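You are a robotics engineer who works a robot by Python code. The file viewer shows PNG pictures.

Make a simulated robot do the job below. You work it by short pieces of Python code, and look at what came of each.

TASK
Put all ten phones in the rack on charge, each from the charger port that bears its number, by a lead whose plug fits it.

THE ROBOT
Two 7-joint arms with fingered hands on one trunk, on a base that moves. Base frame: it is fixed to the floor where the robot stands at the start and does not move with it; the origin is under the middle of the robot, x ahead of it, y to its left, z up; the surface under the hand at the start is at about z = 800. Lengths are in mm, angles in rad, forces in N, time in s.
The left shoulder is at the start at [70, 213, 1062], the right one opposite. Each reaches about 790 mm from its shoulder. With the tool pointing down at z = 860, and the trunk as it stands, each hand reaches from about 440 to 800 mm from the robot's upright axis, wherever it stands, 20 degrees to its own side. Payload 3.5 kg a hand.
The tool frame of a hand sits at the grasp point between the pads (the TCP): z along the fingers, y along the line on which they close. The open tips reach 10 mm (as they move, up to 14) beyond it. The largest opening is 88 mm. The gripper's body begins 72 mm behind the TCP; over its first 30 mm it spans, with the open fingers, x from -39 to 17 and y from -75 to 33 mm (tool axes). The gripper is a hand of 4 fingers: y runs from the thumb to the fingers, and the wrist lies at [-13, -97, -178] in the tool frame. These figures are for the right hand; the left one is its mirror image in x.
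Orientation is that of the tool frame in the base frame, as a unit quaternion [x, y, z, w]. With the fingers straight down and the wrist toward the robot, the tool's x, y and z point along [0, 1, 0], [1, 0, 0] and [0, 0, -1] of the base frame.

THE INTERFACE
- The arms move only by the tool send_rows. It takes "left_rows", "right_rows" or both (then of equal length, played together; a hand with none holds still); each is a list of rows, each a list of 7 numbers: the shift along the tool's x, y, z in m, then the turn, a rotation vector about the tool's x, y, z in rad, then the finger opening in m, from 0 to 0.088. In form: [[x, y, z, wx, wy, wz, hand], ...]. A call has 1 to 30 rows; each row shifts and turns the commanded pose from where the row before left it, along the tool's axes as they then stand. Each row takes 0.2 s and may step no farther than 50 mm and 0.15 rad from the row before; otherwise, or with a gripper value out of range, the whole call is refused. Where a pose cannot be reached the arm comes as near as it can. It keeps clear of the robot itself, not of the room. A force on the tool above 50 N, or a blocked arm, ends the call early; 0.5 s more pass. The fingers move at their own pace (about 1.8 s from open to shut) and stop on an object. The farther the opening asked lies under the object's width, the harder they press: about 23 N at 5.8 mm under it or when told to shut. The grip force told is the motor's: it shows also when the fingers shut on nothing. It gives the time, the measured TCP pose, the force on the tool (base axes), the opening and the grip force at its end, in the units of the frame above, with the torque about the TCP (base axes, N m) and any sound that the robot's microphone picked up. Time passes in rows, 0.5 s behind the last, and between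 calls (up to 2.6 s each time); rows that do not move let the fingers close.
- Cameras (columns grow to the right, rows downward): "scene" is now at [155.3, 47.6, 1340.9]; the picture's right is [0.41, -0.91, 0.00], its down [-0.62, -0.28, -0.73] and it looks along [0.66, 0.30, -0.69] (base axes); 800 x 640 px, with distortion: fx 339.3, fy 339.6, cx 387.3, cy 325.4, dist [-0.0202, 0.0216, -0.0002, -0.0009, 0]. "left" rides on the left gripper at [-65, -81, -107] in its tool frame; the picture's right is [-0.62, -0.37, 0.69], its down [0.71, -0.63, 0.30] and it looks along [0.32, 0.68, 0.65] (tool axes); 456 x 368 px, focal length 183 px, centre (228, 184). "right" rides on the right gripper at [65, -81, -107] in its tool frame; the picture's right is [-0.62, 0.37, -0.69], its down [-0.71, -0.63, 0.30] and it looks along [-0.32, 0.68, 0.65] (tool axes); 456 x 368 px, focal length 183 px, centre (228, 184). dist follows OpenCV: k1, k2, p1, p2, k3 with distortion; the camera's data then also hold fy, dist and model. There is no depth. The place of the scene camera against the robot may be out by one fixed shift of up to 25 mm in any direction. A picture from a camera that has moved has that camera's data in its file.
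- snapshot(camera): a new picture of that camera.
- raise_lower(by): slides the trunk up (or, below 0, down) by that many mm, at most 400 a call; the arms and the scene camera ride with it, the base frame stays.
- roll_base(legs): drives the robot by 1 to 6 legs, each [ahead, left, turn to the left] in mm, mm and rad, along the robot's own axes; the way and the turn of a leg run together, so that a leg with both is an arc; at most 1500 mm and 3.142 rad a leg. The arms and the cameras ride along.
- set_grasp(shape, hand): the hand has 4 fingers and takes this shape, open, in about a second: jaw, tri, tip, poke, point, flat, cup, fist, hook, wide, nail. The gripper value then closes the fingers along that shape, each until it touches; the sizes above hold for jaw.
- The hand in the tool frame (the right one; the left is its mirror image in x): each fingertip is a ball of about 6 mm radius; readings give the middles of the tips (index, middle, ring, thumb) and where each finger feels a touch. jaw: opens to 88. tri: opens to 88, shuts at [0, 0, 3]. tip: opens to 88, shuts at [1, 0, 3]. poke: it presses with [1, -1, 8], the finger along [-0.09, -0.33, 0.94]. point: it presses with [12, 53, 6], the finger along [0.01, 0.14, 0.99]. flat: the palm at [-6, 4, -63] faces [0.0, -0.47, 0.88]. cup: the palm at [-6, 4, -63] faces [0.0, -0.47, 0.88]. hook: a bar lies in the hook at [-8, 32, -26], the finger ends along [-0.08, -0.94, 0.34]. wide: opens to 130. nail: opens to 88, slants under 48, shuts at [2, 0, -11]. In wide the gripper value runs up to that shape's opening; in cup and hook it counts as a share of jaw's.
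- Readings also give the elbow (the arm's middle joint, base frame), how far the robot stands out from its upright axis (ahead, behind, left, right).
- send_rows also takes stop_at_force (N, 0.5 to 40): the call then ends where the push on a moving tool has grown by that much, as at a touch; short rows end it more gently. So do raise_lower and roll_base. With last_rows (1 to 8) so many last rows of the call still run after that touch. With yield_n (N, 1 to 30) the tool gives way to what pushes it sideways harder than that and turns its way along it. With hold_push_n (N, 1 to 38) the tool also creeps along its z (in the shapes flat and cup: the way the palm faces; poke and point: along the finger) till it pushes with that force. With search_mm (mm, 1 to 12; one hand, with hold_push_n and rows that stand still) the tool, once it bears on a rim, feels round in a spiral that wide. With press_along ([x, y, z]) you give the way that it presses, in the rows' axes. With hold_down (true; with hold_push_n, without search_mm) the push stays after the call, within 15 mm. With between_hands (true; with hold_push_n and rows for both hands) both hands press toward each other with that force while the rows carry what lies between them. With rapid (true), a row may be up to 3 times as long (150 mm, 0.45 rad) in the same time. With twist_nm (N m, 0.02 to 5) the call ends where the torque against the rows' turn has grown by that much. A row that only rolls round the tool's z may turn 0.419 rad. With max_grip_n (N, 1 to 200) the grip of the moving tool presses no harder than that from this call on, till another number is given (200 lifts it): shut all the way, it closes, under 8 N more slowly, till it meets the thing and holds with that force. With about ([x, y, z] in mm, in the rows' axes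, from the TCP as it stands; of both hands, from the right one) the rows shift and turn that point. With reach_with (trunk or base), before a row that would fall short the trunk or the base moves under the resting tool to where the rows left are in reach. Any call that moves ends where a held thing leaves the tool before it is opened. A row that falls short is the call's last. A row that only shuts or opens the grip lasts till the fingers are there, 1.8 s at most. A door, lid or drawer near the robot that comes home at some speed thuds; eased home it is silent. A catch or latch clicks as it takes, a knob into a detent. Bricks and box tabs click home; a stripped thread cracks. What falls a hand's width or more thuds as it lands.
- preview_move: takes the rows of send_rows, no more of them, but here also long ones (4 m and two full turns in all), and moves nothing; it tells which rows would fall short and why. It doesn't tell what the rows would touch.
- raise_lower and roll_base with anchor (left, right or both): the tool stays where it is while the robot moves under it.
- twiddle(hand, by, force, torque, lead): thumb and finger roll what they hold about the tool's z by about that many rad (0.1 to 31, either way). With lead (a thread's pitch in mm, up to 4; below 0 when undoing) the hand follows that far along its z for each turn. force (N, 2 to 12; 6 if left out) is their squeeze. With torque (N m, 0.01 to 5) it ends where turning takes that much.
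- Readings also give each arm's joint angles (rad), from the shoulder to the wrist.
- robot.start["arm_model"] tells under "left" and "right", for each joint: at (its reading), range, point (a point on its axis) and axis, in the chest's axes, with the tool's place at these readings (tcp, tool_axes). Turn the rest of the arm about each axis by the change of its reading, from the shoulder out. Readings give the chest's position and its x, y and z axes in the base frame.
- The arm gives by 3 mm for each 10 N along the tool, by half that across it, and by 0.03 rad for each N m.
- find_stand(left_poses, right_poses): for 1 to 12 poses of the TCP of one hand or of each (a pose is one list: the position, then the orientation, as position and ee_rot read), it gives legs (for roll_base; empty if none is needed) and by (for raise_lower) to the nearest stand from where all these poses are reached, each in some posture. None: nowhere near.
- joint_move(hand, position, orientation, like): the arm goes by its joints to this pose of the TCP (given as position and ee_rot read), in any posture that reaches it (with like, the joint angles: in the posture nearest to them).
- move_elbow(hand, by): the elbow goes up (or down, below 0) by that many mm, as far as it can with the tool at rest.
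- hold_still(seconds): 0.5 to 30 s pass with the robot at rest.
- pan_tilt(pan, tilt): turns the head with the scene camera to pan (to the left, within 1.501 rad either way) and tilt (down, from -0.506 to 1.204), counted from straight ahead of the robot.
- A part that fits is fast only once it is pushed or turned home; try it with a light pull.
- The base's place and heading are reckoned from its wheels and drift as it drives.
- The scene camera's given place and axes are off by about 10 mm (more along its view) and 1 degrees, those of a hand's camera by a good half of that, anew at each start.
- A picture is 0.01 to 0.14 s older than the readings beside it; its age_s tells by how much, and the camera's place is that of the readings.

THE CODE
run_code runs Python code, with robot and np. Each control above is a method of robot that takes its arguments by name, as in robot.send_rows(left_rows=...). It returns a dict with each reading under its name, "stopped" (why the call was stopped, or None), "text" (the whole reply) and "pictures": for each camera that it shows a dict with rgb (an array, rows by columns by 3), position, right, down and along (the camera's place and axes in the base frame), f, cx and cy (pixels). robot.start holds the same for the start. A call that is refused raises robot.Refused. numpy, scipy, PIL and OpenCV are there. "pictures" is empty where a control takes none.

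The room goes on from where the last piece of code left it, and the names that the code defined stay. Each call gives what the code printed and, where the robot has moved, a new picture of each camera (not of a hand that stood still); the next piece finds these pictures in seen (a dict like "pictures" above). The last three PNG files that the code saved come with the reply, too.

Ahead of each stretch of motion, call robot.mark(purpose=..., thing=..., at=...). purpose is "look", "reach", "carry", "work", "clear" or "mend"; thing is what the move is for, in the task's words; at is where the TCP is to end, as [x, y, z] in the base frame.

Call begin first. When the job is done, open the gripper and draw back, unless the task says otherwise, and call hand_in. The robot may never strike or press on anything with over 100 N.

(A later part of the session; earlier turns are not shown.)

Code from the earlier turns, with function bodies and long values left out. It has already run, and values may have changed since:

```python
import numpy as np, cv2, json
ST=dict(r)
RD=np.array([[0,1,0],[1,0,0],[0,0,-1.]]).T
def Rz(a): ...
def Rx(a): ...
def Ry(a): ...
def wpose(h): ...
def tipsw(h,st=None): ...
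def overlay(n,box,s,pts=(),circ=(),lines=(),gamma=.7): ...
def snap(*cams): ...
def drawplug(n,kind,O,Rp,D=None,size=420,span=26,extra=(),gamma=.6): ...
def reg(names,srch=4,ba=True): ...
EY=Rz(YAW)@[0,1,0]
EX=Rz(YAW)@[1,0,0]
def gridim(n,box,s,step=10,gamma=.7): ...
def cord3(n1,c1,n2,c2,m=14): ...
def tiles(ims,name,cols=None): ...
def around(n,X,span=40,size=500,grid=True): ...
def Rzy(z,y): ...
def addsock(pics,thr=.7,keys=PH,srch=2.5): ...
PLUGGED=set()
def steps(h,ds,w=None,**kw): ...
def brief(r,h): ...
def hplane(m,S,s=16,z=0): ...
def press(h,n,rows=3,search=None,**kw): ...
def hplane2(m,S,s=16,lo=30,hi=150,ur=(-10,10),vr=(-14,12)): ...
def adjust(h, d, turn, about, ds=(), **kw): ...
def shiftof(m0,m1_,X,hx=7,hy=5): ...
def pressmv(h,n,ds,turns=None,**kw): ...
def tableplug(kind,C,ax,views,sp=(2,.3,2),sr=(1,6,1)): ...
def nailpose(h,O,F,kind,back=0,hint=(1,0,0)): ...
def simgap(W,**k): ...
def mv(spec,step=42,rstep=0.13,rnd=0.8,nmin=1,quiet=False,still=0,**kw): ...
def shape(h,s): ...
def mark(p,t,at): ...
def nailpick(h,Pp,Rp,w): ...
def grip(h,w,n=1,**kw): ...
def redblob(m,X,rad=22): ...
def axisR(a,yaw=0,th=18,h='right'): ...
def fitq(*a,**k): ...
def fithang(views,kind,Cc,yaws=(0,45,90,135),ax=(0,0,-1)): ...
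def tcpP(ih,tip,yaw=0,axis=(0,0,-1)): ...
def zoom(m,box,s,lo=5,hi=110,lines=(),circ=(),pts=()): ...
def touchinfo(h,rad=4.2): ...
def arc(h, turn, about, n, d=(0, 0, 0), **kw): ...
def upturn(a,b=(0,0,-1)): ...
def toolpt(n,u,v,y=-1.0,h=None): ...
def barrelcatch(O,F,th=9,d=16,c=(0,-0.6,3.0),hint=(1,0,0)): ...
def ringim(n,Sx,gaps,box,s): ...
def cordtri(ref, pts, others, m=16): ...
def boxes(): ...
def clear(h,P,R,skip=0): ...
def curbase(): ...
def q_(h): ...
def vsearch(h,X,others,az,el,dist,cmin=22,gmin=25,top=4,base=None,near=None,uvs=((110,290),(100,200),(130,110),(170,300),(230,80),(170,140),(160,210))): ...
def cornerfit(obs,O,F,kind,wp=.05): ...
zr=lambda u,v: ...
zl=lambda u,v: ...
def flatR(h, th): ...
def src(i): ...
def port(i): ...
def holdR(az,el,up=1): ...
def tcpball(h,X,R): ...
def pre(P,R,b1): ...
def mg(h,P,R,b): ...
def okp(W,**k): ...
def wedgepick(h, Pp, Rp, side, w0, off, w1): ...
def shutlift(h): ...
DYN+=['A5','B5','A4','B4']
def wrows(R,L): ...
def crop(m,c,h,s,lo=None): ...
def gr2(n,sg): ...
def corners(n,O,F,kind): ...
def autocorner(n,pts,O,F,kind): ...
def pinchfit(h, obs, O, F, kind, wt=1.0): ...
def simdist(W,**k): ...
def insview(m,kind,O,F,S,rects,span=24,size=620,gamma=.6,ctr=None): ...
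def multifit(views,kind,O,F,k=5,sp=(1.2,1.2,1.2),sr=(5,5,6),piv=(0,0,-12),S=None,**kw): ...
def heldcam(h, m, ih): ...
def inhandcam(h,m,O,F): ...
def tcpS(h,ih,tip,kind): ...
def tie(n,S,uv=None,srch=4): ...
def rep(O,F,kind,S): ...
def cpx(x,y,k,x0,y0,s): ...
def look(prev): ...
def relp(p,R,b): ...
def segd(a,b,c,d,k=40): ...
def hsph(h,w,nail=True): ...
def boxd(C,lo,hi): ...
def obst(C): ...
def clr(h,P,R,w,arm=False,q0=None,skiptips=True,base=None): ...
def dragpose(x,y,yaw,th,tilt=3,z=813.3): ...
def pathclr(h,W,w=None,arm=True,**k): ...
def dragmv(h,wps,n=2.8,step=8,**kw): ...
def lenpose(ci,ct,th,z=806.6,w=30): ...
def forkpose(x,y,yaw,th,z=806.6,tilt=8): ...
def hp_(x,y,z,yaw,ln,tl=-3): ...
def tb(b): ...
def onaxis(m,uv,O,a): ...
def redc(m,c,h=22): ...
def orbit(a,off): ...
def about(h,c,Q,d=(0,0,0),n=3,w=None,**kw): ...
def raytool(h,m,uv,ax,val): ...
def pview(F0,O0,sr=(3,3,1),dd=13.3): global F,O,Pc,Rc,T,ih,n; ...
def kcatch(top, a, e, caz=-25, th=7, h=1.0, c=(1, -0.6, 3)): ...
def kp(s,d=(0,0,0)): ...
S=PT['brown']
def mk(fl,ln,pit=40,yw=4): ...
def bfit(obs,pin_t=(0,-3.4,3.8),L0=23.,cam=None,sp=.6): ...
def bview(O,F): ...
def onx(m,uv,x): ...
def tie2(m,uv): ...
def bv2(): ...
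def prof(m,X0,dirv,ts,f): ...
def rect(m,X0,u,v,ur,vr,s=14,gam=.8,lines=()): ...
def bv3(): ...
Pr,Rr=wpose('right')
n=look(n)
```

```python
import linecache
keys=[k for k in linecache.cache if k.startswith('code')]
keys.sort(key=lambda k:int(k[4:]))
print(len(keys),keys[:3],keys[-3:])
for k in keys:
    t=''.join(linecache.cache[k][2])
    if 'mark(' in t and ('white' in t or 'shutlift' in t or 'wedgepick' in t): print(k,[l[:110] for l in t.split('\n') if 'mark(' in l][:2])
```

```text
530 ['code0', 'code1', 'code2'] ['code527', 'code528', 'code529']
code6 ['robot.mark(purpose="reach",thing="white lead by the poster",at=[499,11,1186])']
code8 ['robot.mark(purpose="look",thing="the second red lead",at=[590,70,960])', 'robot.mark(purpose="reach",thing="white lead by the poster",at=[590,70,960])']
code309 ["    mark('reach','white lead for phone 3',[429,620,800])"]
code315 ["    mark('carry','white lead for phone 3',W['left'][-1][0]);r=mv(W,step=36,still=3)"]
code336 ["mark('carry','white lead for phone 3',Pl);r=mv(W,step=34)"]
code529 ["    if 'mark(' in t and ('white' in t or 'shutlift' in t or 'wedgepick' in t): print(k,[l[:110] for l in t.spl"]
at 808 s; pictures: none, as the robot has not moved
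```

```python
import re,types
defs={}
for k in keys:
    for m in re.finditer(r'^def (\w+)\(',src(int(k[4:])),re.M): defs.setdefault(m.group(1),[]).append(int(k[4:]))
print({d:v for d,v in defs.items() if not isinstance(globals().get(d),types.FunctionType) or (len(v)>1 and v[-1]>490)})
rectify=rect
t=src(defs['rect'][-2]);i=t.index('def rect');print(t[i:i+400])
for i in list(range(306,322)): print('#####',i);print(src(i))
```

```text
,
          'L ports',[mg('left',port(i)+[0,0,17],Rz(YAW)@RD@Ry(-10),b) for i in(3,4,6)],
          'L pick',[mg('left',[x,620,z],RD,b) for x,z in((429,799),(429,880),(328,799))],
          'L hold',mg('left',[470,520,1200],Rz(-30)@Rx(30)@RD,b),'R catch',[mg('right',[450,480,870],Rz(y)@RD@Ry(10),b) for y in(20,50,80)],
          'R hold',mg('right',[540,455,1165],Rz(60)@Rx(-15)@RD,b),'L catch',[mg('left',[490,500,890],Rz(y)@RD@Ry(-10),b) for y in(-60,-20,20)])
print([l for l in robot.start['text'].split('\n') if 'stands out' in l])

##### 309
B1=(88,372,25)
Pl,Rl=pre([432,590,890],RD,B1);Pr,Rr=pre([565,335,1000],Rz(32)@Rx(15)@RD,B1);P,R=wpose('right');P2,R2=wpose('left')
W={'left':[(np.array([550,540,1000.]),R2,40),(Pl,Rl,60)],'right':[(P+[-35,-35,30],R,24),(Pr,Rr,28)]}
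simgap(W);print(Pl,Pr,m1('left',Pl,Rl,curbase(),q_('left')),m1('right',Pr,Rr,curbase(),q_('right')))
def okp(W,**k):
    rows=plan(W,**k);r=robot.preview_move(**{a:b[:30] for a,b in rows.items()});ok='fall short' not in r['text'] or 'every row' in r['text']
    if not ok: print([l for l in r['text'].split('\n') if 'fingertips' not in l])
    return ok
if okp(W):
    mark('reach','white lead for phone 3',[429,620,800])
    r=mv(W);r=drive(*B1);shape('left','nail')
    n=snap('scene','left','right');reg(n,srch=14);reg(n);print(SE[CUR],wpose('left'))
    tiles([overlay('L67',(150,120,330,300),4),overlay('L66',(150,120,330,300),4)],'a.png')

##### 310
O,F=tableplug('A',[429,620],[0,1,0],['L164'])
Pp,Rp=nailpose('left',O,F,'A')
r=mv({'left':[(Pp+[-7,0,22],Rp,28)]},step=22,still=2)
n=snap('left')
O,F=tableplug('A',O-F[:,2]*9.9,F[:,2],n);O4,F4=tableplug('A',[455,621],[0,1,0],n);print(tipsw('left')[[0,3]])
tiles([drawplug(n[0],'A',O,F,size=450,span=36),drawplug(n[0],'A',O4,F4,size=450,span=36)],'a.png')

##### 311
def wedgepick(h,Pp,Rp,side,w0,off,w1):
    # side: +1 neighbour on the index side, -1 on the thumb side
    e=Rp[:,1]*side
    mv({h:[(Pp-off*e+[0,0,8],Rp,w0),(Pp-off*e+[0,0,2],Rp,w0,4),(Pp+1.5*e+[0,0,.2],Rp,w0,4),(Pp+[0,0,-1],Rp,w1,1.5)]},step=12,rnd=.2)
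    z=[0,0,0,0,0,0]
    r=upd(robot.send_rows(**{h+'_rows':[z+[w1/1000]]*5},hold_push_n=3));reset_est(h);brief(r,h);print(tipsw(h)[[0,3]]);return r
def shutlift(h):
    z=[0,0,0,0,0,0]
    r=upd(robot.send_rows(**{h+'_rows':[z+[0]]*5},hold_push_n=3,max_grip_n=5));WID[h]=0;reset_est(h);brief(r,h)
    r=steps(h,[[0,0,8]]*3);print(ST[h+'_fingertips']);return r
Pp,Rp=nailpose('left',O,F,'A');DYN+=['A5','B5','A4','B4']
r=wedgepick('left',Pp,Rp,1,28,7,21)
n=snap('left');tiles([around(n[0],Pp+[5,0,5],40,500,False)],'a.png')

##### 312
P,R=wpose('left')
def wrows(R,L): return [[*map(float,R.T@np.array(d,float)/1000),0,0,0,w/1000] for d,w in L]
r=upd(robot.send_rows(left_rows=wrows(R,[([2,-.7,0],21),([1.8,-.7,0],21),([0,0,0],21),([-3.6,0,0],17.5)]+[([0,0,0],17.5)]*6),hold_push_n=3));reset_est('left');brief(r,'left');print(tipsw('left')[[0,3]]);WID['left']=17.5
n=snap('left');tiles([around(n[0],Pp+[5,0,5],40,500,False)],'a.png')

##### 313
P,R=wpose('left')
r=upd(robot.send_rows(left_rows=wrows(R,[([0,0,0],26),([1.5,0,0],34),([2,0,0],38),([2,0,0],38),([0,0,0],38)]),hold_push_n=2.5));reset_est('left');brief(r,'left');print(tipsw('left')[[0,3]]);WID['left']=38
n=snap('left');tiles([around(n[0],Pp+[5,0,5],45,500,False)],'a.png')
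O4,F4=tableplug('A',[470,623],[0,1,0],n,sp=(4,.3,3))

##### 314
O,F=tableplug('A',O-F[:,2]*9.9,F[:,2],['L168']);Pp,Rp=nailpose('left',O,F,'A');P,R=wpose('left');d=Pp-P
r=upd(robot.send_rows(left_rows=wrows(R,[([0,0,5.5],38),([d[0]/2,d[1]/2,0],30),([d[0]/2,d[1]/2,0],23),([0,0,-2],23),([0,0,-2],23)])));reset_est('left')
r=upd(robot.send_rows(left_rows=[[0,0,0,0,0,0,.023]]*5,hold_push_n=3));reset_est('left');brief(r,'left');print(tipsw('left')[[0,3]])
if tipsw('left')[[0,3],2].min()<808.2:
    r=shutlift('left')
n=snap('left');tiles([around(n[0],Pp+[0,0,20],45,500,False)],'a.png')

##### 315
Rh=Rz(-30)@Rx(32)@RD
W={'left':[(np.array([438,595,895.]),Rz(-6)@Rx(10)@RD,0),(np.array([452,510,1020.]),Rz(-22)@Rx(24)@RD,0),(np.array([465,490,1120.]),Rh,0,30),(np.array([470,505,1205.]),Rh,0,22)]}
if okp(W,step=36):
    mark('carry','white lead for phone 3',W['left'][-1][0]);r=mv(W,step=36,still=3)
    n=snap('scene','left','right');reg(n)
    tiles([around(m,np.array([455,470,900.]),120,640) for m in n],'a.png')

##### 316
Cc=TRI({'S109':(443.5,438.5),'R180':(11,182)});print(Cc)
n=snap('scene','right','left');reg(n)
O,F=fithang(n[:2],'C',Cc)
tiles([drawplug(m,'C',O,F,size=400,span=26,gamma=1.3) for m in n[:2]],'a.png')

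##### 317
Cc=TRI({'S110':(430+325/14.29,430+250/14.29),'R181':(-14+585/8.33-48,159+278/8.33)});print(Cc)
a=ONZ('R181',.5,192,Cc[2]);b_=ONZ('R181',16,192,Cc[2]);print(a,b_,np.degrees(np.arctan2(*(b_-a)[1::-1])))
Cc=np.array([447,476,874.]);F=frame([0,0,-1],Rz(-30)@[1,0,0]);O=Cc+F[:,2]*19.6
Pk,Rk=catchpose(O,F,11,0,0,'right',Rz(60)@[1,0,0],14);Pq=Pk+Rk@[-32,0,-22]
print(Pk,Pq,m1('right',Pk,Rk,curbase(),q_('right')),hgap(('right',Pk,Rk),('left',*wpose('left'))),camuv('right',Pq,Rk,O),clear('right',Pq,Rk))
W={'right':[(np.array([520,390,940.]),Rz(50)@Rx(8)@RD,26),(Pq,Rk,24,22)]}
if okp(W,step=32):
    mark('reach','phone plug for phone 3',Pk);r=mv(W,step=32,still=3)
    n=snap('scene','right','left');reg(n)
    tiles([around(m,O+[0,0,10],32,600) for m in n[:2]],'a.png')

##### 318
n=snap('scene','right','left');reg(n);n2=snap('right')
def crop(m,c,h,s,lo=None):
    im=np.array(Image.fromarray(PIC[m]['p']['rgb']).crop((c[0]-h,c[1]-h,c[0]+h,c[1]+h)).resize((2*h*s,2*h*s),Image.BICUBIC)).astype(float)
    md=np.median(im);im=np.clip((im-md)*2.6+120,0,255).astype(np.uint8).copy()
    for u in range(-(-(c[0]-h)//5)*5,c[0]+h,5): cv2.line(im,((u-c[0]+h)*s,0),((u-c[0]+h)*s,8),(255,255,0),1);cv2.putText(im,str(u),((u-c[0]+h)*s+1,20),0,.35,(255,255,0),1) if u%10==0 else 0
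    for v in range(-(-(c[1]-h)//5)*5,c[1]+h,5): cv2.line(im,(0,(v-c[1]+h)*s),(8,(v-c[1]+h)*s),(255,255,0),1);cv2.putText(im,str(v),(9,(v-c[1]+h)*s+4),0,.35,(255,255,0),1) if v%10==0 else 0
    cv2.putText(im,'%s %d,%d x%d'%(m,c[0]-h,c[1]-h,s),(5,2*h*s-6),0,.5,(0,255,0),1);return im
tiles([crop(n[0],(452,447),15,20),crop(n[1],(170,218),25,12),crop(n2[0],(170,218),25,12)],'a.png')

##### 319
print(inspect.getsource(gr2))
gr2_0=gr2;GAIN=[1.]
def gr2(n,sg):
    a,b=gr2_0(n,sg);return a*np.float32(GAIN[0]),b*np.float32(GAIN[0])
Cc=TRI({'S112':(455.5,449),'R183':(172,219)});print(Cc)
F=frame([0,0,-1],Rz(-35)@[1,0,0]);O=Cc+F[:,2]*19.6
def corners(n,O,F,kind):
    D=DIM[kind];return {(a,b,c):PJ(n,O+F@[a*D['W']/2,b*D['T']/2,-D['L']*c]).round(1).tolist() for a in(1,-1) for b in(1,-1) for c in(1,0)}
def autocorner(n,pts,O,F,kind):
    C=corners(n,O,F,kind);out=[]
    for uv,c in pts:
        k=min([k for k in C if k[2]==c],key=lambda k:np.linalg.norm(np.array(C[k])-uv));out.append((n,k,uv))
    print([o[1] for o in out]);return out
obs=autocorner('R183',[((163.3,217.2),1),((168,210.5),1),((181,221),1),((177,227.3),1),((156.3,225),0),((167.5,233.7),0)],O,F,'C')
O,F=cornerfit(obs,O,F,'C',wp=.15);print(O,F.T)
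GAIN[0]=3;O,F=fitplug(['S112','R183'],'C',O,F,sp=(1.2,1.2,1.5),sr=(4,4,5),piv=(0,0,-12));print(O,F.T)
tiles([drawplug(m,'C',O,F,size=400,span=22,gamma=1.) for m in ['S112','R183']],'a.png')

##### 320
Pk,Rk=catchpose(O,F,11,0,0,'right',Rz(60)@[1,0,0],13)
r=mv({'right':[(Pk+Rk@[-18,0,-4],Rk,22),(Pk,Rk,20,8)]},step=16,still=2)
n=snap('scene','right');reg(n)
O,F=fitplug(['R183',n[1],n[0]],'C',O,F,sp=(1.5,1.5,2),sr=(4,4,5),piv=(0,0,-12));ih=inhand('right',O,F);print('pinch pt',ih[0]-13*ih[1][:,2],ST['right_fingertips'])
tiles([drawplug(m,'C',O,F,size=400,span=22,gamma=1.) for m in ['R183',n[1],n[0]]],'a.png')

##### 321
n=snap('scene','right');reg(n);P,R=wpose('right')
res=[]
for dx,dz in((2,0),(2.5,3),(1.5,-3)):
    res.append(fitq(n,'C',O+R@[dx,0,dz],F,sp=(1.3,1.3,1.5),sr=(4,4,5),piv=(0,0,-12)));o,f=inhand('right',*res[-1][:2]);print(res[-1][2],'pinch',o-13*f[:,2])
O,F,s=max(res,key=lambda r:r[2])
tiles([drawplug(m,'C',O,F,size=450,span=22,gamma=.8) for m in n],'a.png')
at 808 s; pictures: none, as the robot has not moved
```

```python
def rect(c,hx,hy):
    q=[c+EX*a*hx+EY*b_*hy for a,b_ in((1,1),(1,-1),(-1,-1),(-1,1))];return [(q[i],q[(i+1)%4]) for i in range(4)]
tiles([gridim('S218',(335,255,455,385),6,10),gridim('R271',(0,160,140,320),5,10),gridim('R268',(50,230,200,368),5,10)],'a.png')
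```

```text
at 808 s; pictures: a.png
```

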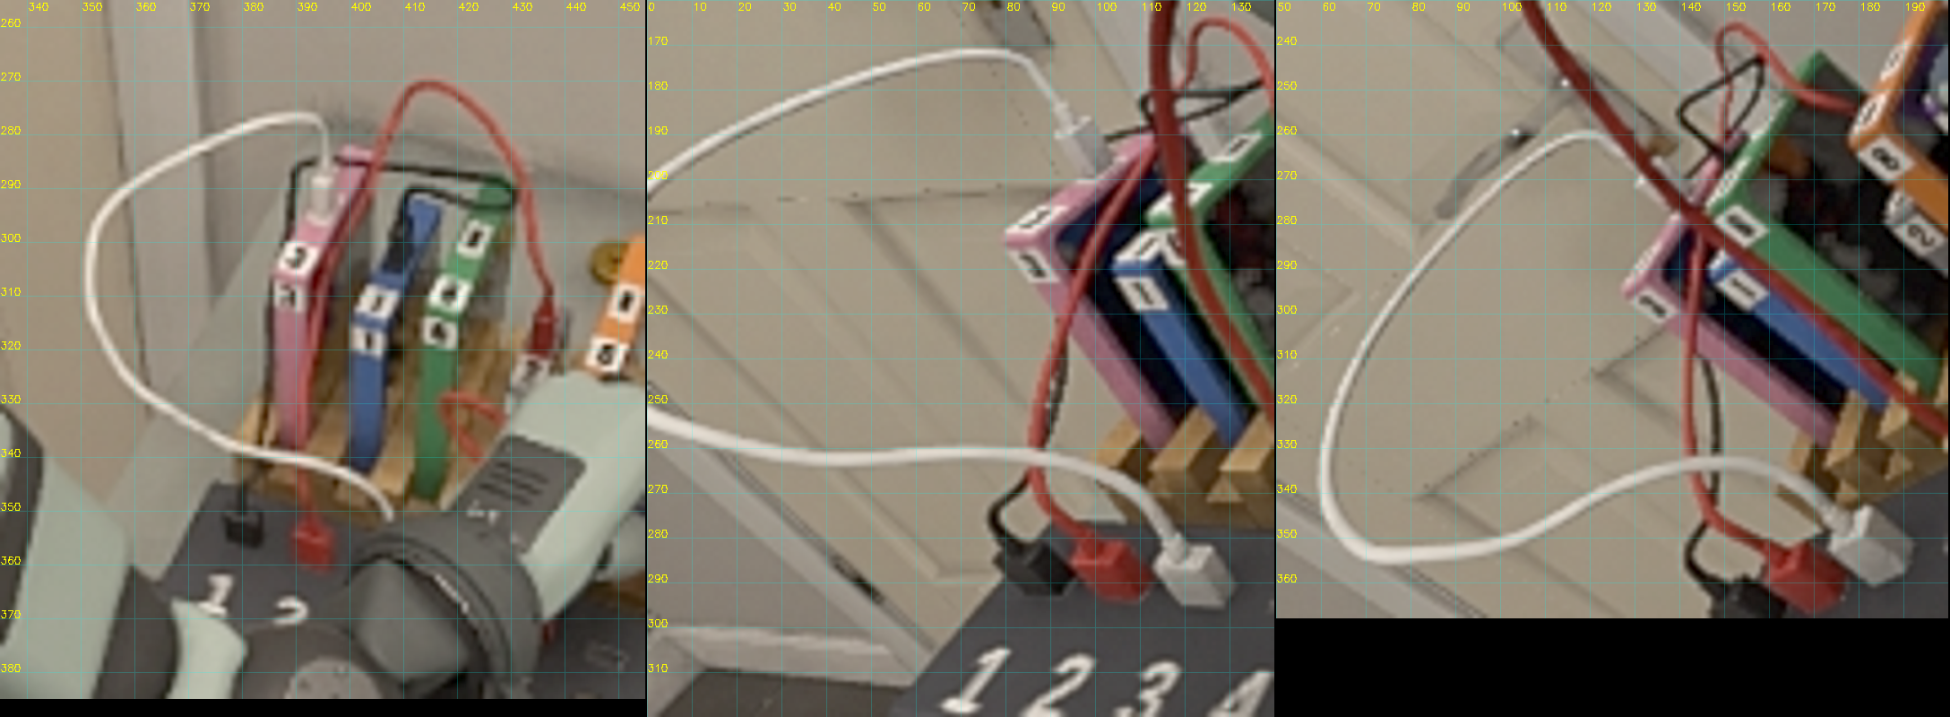

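```python
CW=cord3('R268',[(174,345),(165,337),(150,333),(130,336),(112,346),(95,353),(72,353),(62,344),(62,328),(72,305),(90,283),(108,265),(120,260),(130,267)],'S218',[(407.5,351),(404,346),(396,342),(383,339),(371,334),(360,327),(352.5,315),(352,301),(358,291),(370,284),(382,278.5),(391,276.5),(395,279),(395.3,286)],14)
print(CW.round(0))
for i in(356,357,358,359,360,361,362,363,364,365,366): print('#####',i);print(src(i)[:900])
```

```text
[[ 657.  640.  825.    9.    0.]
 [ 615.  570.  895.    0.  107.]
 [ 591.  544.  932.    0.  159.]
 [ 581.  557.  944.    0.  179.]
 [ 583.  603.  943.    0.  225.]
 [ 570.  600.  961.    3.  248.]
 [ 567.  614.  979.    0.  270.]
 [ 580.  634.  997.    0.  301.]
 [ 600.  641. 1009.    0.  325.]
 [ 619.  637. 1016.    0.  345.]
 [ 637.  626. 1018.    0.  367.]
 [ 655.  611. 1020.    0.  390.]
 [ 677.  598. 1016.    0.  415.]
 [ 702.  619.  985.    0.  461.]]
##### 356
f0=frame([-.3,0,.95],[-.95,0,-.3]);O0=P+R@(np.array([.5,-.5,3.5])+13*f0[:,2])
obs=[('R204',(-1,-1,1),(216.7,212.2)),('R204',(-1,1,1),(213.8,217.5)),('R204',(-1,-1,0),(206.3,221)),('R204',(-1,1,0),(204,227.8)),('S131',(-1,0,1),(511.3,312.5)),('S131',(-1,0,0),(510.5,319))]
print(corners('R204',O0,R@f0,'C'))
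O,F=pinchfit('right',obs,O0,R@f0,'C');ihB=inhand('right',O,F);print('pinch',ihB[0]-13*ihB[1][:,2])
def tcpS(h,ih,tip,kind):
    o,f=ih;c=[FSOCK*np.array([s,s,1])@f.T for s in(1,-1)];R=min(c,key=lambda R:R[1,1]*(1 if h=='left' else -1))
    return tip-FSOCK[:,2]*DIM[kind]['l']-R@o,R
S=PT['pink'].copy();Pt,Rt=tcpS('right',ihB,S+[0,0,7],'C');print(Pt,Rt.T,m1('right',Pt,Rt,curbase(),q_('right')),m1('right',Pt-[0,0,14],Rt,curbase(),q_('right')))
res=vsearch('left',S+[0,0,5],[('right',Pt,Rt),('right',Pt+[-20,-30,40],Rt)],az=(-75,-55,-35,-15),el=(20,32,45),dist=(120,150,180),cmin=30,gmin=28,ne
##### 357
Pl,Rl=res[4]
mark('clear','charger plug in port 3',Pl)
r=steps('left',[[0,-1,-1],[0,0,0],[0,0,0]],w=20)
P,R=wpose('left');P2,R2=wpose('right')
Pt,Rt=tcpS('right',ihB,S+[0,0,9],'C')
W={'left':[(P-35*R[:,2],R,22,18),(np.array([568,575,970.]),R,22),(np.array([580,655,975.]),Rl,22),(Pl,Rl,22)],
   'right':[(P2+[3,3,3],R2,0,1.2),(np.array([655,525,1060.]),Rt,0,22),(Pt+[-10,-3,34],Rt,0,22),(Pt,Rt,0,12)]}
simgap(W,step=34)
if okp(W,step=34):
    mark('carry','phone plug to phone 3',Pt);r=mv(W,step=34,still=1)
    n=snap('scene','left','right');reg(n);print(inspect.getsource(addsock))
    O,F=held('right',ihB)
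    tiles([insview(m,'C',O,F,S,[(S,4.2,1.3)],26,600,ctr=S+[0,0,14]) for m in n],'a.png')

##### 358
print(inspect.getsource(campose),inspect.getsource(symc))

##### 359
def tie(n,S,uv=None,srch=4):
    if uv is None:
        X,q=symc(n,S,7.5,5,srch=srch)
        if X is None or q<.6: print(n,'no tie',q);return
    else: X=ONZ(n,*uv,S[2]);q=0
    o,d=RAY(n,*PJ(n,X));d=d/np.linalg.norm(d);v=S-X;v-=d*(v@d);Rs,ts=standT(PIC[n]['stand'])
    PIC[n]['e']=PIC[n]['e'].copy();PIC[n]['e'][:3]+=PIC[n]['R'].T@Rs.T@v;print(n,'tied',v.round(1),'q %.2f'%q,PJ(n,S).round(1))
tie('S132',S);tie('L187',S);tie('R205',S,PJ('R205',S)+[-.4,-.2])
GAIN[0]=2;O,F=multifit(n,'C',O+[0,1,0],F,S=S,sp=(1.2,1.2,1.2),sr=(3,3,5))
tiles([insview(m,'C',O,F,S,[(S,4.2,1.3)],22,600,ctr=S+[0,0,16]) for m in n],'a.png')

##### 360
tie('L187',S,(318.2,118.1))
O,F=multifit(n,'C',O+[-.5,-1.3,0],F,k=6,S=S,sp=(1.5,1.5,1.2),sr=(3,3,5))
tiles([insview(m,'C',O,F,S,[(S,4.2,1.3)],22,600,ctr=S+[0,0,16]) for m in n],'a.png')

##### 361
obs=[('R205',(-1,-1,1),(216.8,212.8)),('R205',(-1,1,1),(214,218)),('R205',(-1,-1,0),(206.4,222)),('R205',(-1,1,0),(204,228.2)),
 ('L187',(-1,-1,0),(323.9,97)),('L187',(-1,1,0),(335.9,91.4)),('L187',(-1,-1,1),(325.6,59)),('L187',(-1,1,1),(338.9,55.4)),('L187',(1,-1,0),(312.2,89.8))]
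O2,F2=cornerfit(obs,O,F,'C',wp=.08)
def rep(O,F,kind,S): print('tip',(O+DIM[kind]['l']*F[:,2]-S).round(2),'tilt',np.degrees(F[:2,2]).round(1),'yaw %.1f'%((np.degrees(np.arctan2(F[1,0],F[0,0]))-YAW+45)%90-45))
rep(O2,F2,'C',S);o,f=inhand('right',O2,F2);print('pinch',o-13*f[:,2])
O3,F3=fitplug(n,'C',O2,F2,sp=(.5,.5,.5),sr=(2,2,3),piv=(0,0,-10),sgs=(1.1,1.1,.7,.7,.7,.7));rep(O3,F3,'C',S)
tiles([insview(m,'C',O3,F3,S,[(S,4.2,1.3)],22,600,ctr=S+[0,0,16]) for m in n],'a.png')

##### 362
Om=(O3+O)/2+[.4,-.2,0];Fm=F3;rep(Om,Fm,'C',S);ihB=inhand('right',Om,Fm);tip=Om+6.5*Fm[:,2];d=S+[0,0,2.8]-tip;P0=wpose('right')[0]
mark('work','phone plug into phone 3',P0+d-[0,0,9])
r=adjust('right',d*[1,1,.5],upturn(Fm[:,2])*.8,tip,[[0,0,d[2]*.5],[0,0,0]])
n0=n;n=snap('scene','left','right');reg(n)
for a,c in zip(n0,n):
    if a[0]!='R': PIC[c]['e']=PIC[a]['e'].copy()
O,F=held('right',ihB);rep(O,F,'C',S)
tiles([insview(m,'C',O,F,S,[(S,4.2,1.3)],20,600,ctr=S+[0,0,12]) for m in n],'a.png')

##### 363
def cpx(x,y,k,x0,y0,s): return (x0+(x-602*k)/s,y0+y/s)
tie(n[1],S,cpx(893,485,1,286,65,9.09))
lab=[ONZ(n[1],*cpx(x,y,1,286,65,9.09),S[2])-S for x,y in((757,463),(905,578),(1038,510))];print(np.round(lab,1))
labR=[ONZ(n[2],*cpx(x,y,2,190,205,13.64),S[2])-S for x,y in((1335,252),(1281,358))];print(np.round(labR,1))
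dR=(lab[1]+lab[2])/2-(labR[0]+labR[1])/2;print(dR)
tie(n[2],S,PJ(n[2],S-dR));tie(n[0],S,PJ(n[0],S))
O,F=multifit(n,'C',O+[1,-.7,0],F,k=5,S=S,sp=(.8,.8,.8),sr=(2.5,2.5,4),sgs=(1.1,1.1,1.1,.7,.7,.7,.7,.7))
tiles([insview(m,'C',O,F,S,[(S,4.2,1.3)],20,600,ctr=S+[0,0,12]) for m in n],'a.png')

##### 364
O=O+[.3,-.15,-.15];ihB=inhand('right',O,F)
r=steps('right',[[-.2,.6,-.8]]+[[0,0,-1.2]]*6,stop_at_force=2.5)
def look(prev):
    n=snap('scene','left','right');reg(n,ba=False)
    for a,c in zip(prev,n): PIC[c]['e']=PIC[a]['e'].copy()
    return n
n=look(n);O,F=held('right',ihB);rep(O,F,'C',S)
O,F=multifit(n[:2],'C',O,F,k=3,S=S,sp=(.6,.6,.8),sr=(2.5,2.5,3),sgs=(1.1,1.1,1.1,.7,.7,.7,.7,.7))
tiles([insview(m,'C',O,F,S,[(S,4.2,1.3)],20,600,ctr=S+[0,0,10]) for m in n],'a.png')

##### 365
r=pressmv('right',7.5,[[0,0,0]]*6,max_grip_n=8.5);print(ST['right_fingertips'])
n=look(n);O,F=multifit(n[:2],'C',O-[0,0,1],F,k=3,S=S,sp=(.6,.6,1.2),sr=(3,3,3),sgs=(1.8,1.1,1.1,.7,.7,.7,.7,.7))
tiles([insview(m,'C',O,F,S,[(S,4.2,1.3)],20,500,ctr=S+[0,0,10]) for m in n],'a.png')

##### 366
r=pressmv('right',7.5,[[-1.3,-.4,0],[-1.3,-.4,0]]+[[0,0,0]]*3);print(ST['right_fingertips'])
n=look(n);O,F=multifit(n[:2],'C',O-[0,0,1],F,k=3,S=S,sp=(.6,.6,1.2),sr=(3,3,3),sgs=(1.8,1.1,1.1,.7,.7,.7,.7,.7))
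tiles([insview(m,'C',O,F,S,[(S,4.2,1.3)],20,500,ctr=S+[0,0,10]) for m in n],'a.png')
at 808 s; pictures: none, as the robot has not moved
```

```python
Pl,Rl=wpose('left')
Pq=np.array([458,605,885.])
W={'left':[(Pl-6*Rl[:,2],Rl,26,4),(Pl-50*Rl[:,2],Rl,32,16),(np.array([520,480,1000.]),Rz(0)@Ry(-22)@Rx(-12)@RD,45),(np.array([470,570,950.]),RD,55),(Pq,RD,60)]}
print(okp(W,step=36));pathclr('left',W,step=36);simgap(W,step=36)
mark('clear','red lead of phone 5',Pl-50*Rl[:,2])
mv({'left':W['left'][:2]},step=20,rnd=.3)
n=look(n)
tiles([around(n[0],np.array([620,440,930.]),110,640),around(n[1],np.array([620,440,930.]),110,640),around(n[2],np.array([620,440,930.]),110,640)],'b.png')
```

```text
True
['11pho', '12pho', '23', '38', '52', '68', '88', '99', '99', '99', '94', '78', '61', '56']
gaps [85, 85, 86, 89, 85, 80, 79, 88, 111, 134, 157, 182, 209, 225]
left [595.6 440.2 973.3] F [0.4, 0.2, 0.3] w 26.1 g 0.0 t 809.2  []
   err [-0.1  1.1 -0.4] [0.1 0.1 0.1] q [1.9, -0.1, 0.3, 1.9, -1.0, 1.0, -1.0]
snap ['S219', 'L281', 'R285']
{'S219': (15, array([0., 0., 0., 0., 0., 0.])), 'L281': (3, array([0., 0., 0., 0., 0., 0.])), 'R285': (4, array([0., 0., 0., 0., 0., 0.]))}
at 809 s; pictures: scene, left, b.png
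```

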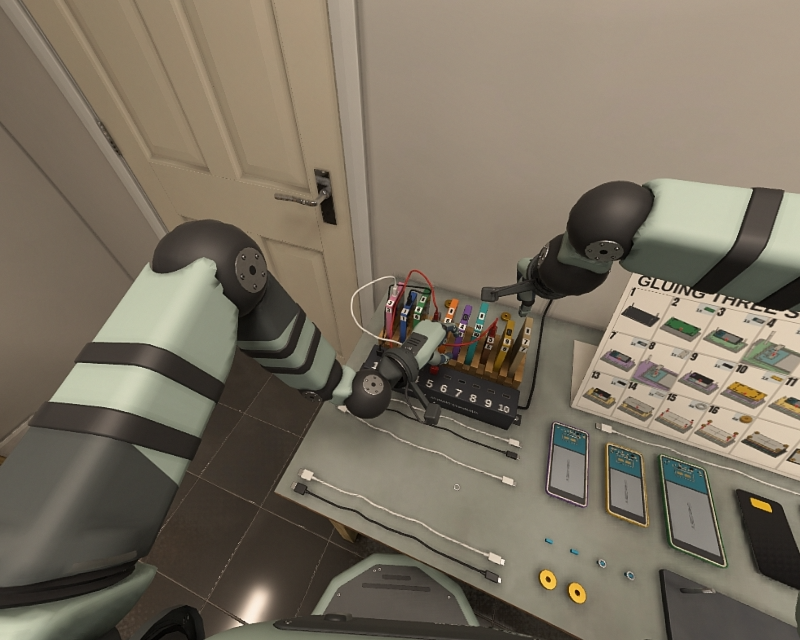

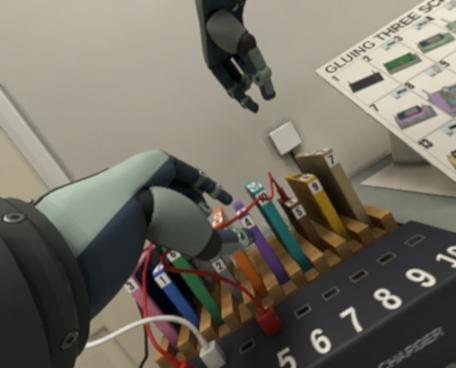

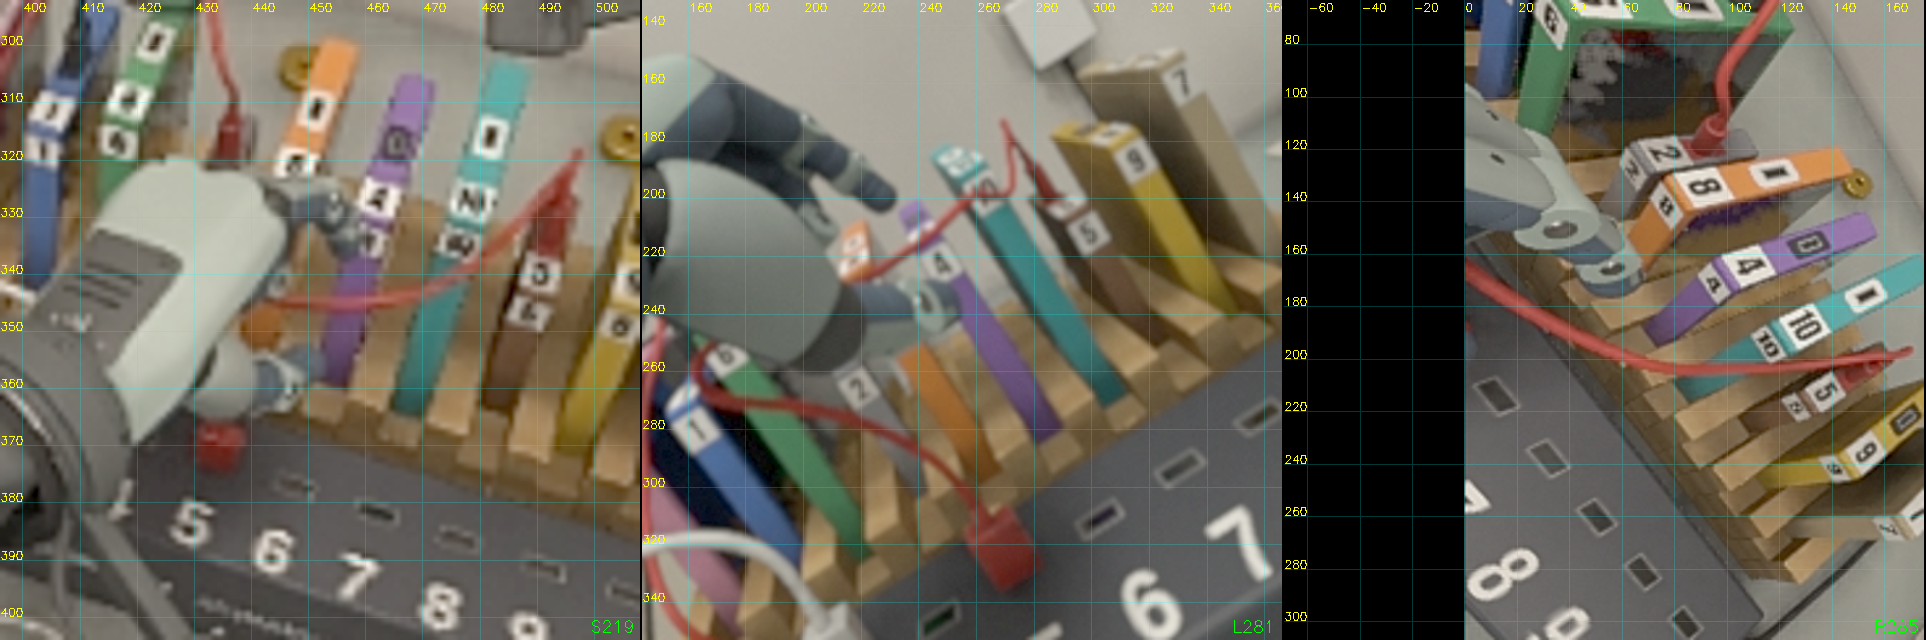

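```python
Cr=cord3(n[2],[(0,165),(15,175.5),(30,185.5),(45,194),(60,200),(85,205),(110,204.5),(140,201),(168,197)],n[0],[(441,344),(450,345),(459,345),(470,342.5),(479,337),(487,330),(493,323),(497,319)],10)
Pl,Rl=wpose('left');print(np.c_[Cr,(Cr[:,:3]-Pl)@Rl].round(0));print(ST['left_fingertips'],ST.get('left_touch'),[l for l in ST['text'].split('\n') if 'touch' in l])
tiles([overlay(n[1],(100,130,320,350),4,pts=list(Cr[:,:3]))],'a.png')
```

```text
[[593. 456. 970.   0.   0.  15.  -4.  -5.]
 [597. 447. 968.   0.  10.   8.  -2.   1.]
 [600. 437. 968.   0.  21.   0.   0.   8.]
 [605. 427. 968.   0.  32.  -8.   4.  15.]
 [613. 418. 967.   0.  44. -14.   9.  24.]
 [624. 410. 963.   0.  58. -17.  15.  36.]
 [639. 403. 957.   0.  76. -17.  23.  52.]
 [660. 396. 949.   0.  99. -16.  34.  73.]
 [682. 388. 947.   0. 122. -17.  49.  91.]
 [701. 379. 954.   0. 145. -21.  69. 101.]]
[[0.3, 20.8, 3.4], [7.6, -3.2, -39.2], [20.8, -5.6, -46.5], [-0.1, -21.1, 2.7]] [[-0.7, 4.0, 3.3], None, None, [-0.3, -3.7, 3.1]] []
at 809 s; pictures: a.png
```

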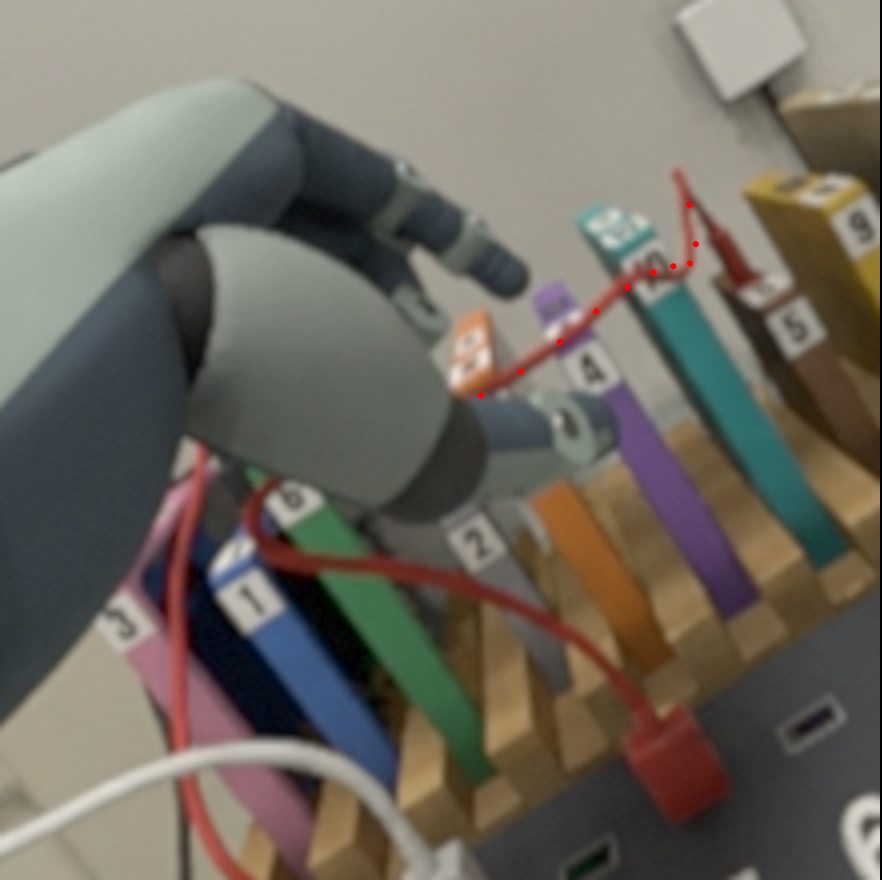

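```python
Pq=np.array([452,608,880.])
W={'left':[(Pl-32*Rl[:,2],Rl,32,22),(np.array([520,480,1005.]),Ry(-24)@Rx(-14)@RD,45),(np.array([466,572,950.]),RD,60),(Pq,RD,70)]}
print(okp(W,step=38))
mark('reach','black lead for phone 4',[485,622,800])
mv(W,step=38);shape('left','nail')
n=snap('scene','left','right');reg(n,srch=8);reg(n)
O4,F4=tableplug('A',[473,622],[0,1,0],[n[1]],sp=(3,.3,3));O2,F2=tableplug('A',[506,622],[0,1,0],[n[1]]);O1,F1=tableplug('A',[532,622],[0,1,0],[n[1]])
tiles([drawplug(n[1],'A',o,f,size=400,span=36) for o,f in((O4,F4),(O2,F2),(O1,F1))],'a.png')
```

```text
True
left [452.  609.1 880.1] F [-0.7, 0.3, 0.0] w 71.0 g 0.1 t 812.4  []
   err [-0.1  1.6  0.2] [-0.2 -0.   0. ] q [2.1, 0.1, 0.2, 2.2, 0.0, 0.7, -0.4]
snap ['S220', 'L282', 'R286']
{'S220': (20, array([-0.1, -0. , -0. , -0.1, -0.8,  0.2])), 'L282': (7, array([-0.1, -0.9,  0.1,  1. , -0.2, -0.1])), 'R286': (3, array([ 0.3, -0. ,  0.3,  0.2,  0.5, -0.2]))}
{'S220': (20, array([-0.1, -0. , -0. , -0.1, -0.8,  0.2])), 'L282': (8, array([-0.1, -0.9,  0.1,  1. , -0.2, -0. ])), 'R286': (4, array([ 0.3, -0. ,  0.3,  0.2,  0.5, -0.2]))}
fit A score 72.0 shift [ 2.91  0.01 -1.64] turn [-0.   9.1 -0.1]
A centre [475.93 620.36 803.89] axis [0.16 0.99 0.  ]
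fit A score 65.2 shift [ 0.23 -0.    0.33] turn [ 0.17  0.75 -0.04]
A centre [506.23 622.33 803.9 ] axis [0.01 1.   0.  ]
fit A score 61.1 shift [ 1.23 -0.02  1.65] turn [ 0.01 -0.08  0.04]
A centre [533.23 623.65 803.92] axis [-0.  1.  0.]
at 813 s; pictures: scene, left, a.png
```

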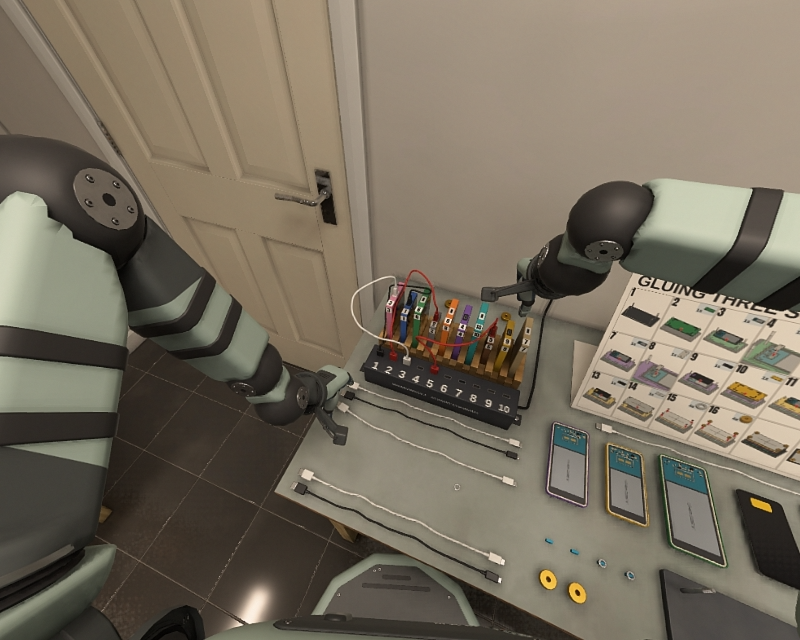

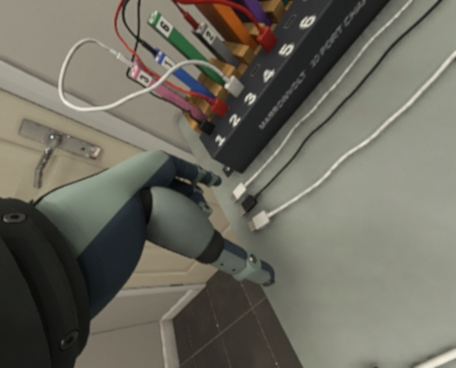

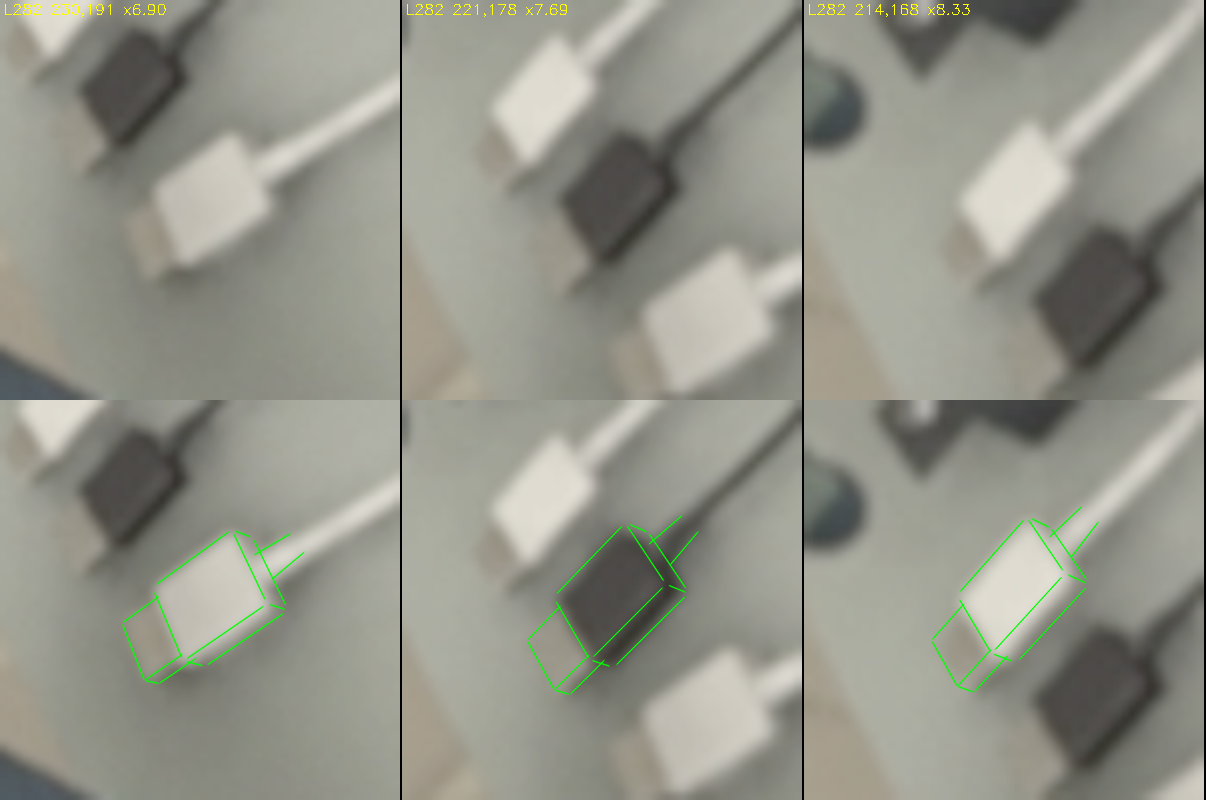

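```python
DYN+=[k for k in('A2','B2','A4','B4','A1') if k not in DYN]
Rs_=Rz(0)@Ry(11)@RD;IT=np.array([0.,31.3,2.8])
def ip(x,y,z,*a): return (np.array([x,y,z],float)-Rs_@IT,Rs_,50,*a)
print(ST['left_fingertips'],ip(491,617,808)[0],clr('left',*ip(519.7,620,808)[:3],True))
W={'left':[ip(491,616.5,835),ip(491,616.5,807.8,9),ip(446,615,807.8,14)]}
mark('work','white lead beside the black one',W['left'][-1][0])
mv({'left':W['left'][:1]},step=22,quiet=True);print(ST['left_fingertips'],tipsw('left')[0])
mv({'left':W['left'][1:]},step=14,rnd=.15)
print(tipsw('left')[[0,3]])
n=snap('left');tiles([around(n[0],np.array([480,620,803.]),70,700,False)],'a.png')
```

```text
[[0.5, 46.9, 3.3], [7.6, -3.2, -39.2], [20.8, -5.6, -46.5], [-0.2, -50.4, 1.0]] [460.81 617.   816.72] (5, {'phones': (5, 2)}, 0.7)
[[-0.7, 30.5, -9.3], [7.0, -3.3, -40.0], [20.8, -5.6, -46.5], [0.2, -31.0, -9.4]] [492.96 616.32 847.14]
left [416.3 614.6 816.2] F [0.1, 0.8, 0.2] w 49.9 g 0.0 t 817.0  []
   err [ 1.4 -1.2 -0.8] [0.3 0.1 0. ] q [2.0, 0.1, 0.2, 2.1, 0.1, 0.6, -0.4]
[[448.47 614.14 818.57]
 [387.73 614.57 833.05]]
snap ['L283']
at 817 s; pictures: scene, left, a.png
```

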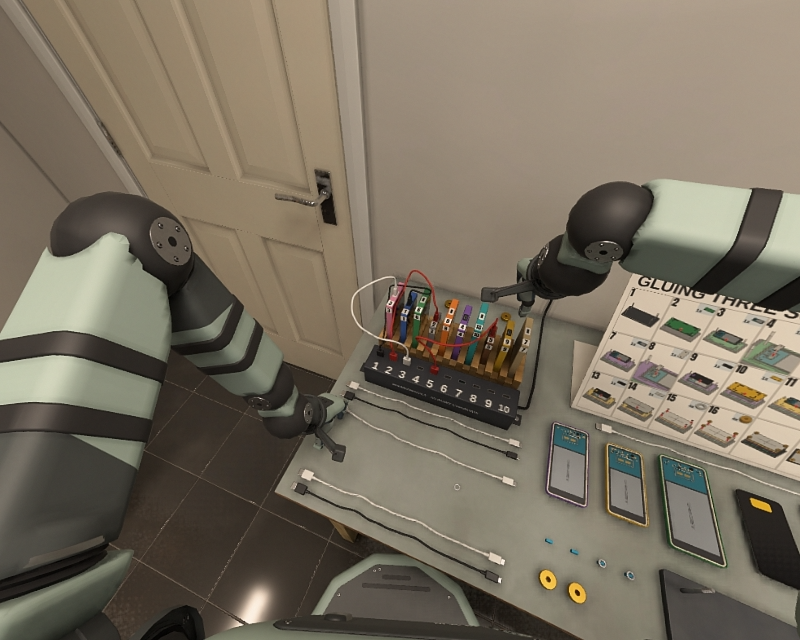

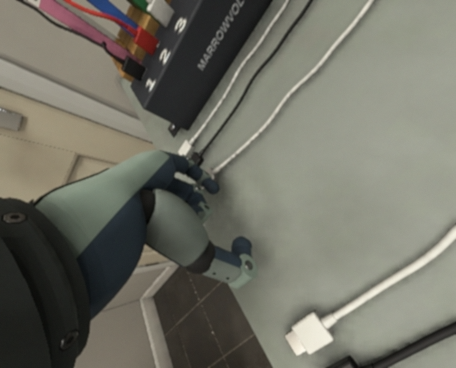

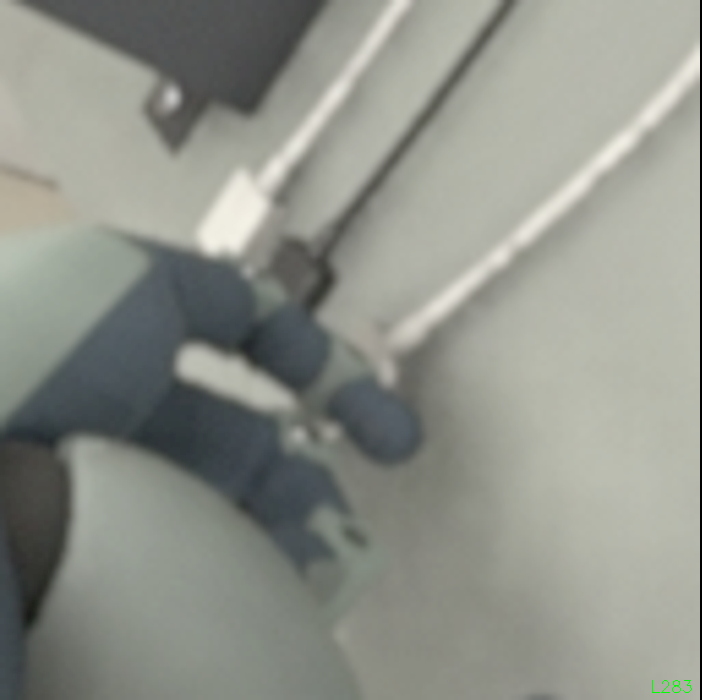

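```python
Rs_=Ry(8)@RD;IT=np.array([0.3,48.5,3.0])
def ip(x,y,z,*a): return (np.array([x,y,z],float)-Rs_@IT,Rs_,88,*a)
mark('mend','white lead beside the black one',ip(446,615,807.8)[0])
mv({'left':[ip(480,616.5,838),ip(491,616.5,826)]},step=12,still=2,quiet=True);print(ST['left_fingertips'],tipsw('left')[[0,3]])
n=snap('left');T=tipsw('left');tiles([overlay(n[0],(160,120,280,240),6,circ=[(T[0],6),(np.array([491,616.5,807]),6)])],'a.png')
```

```text
[[-0.4, 49.4, 2.7], [5.9, -3.6, -39.2], [21.8, -5.8, -45.6], [0.4, -49.4, 0.4]] [[492.16 615.91 825.81]
 [394.68 616.68 842.03]]
snap ['L284']
at 819 s; pictures: scene, left, a.png
```

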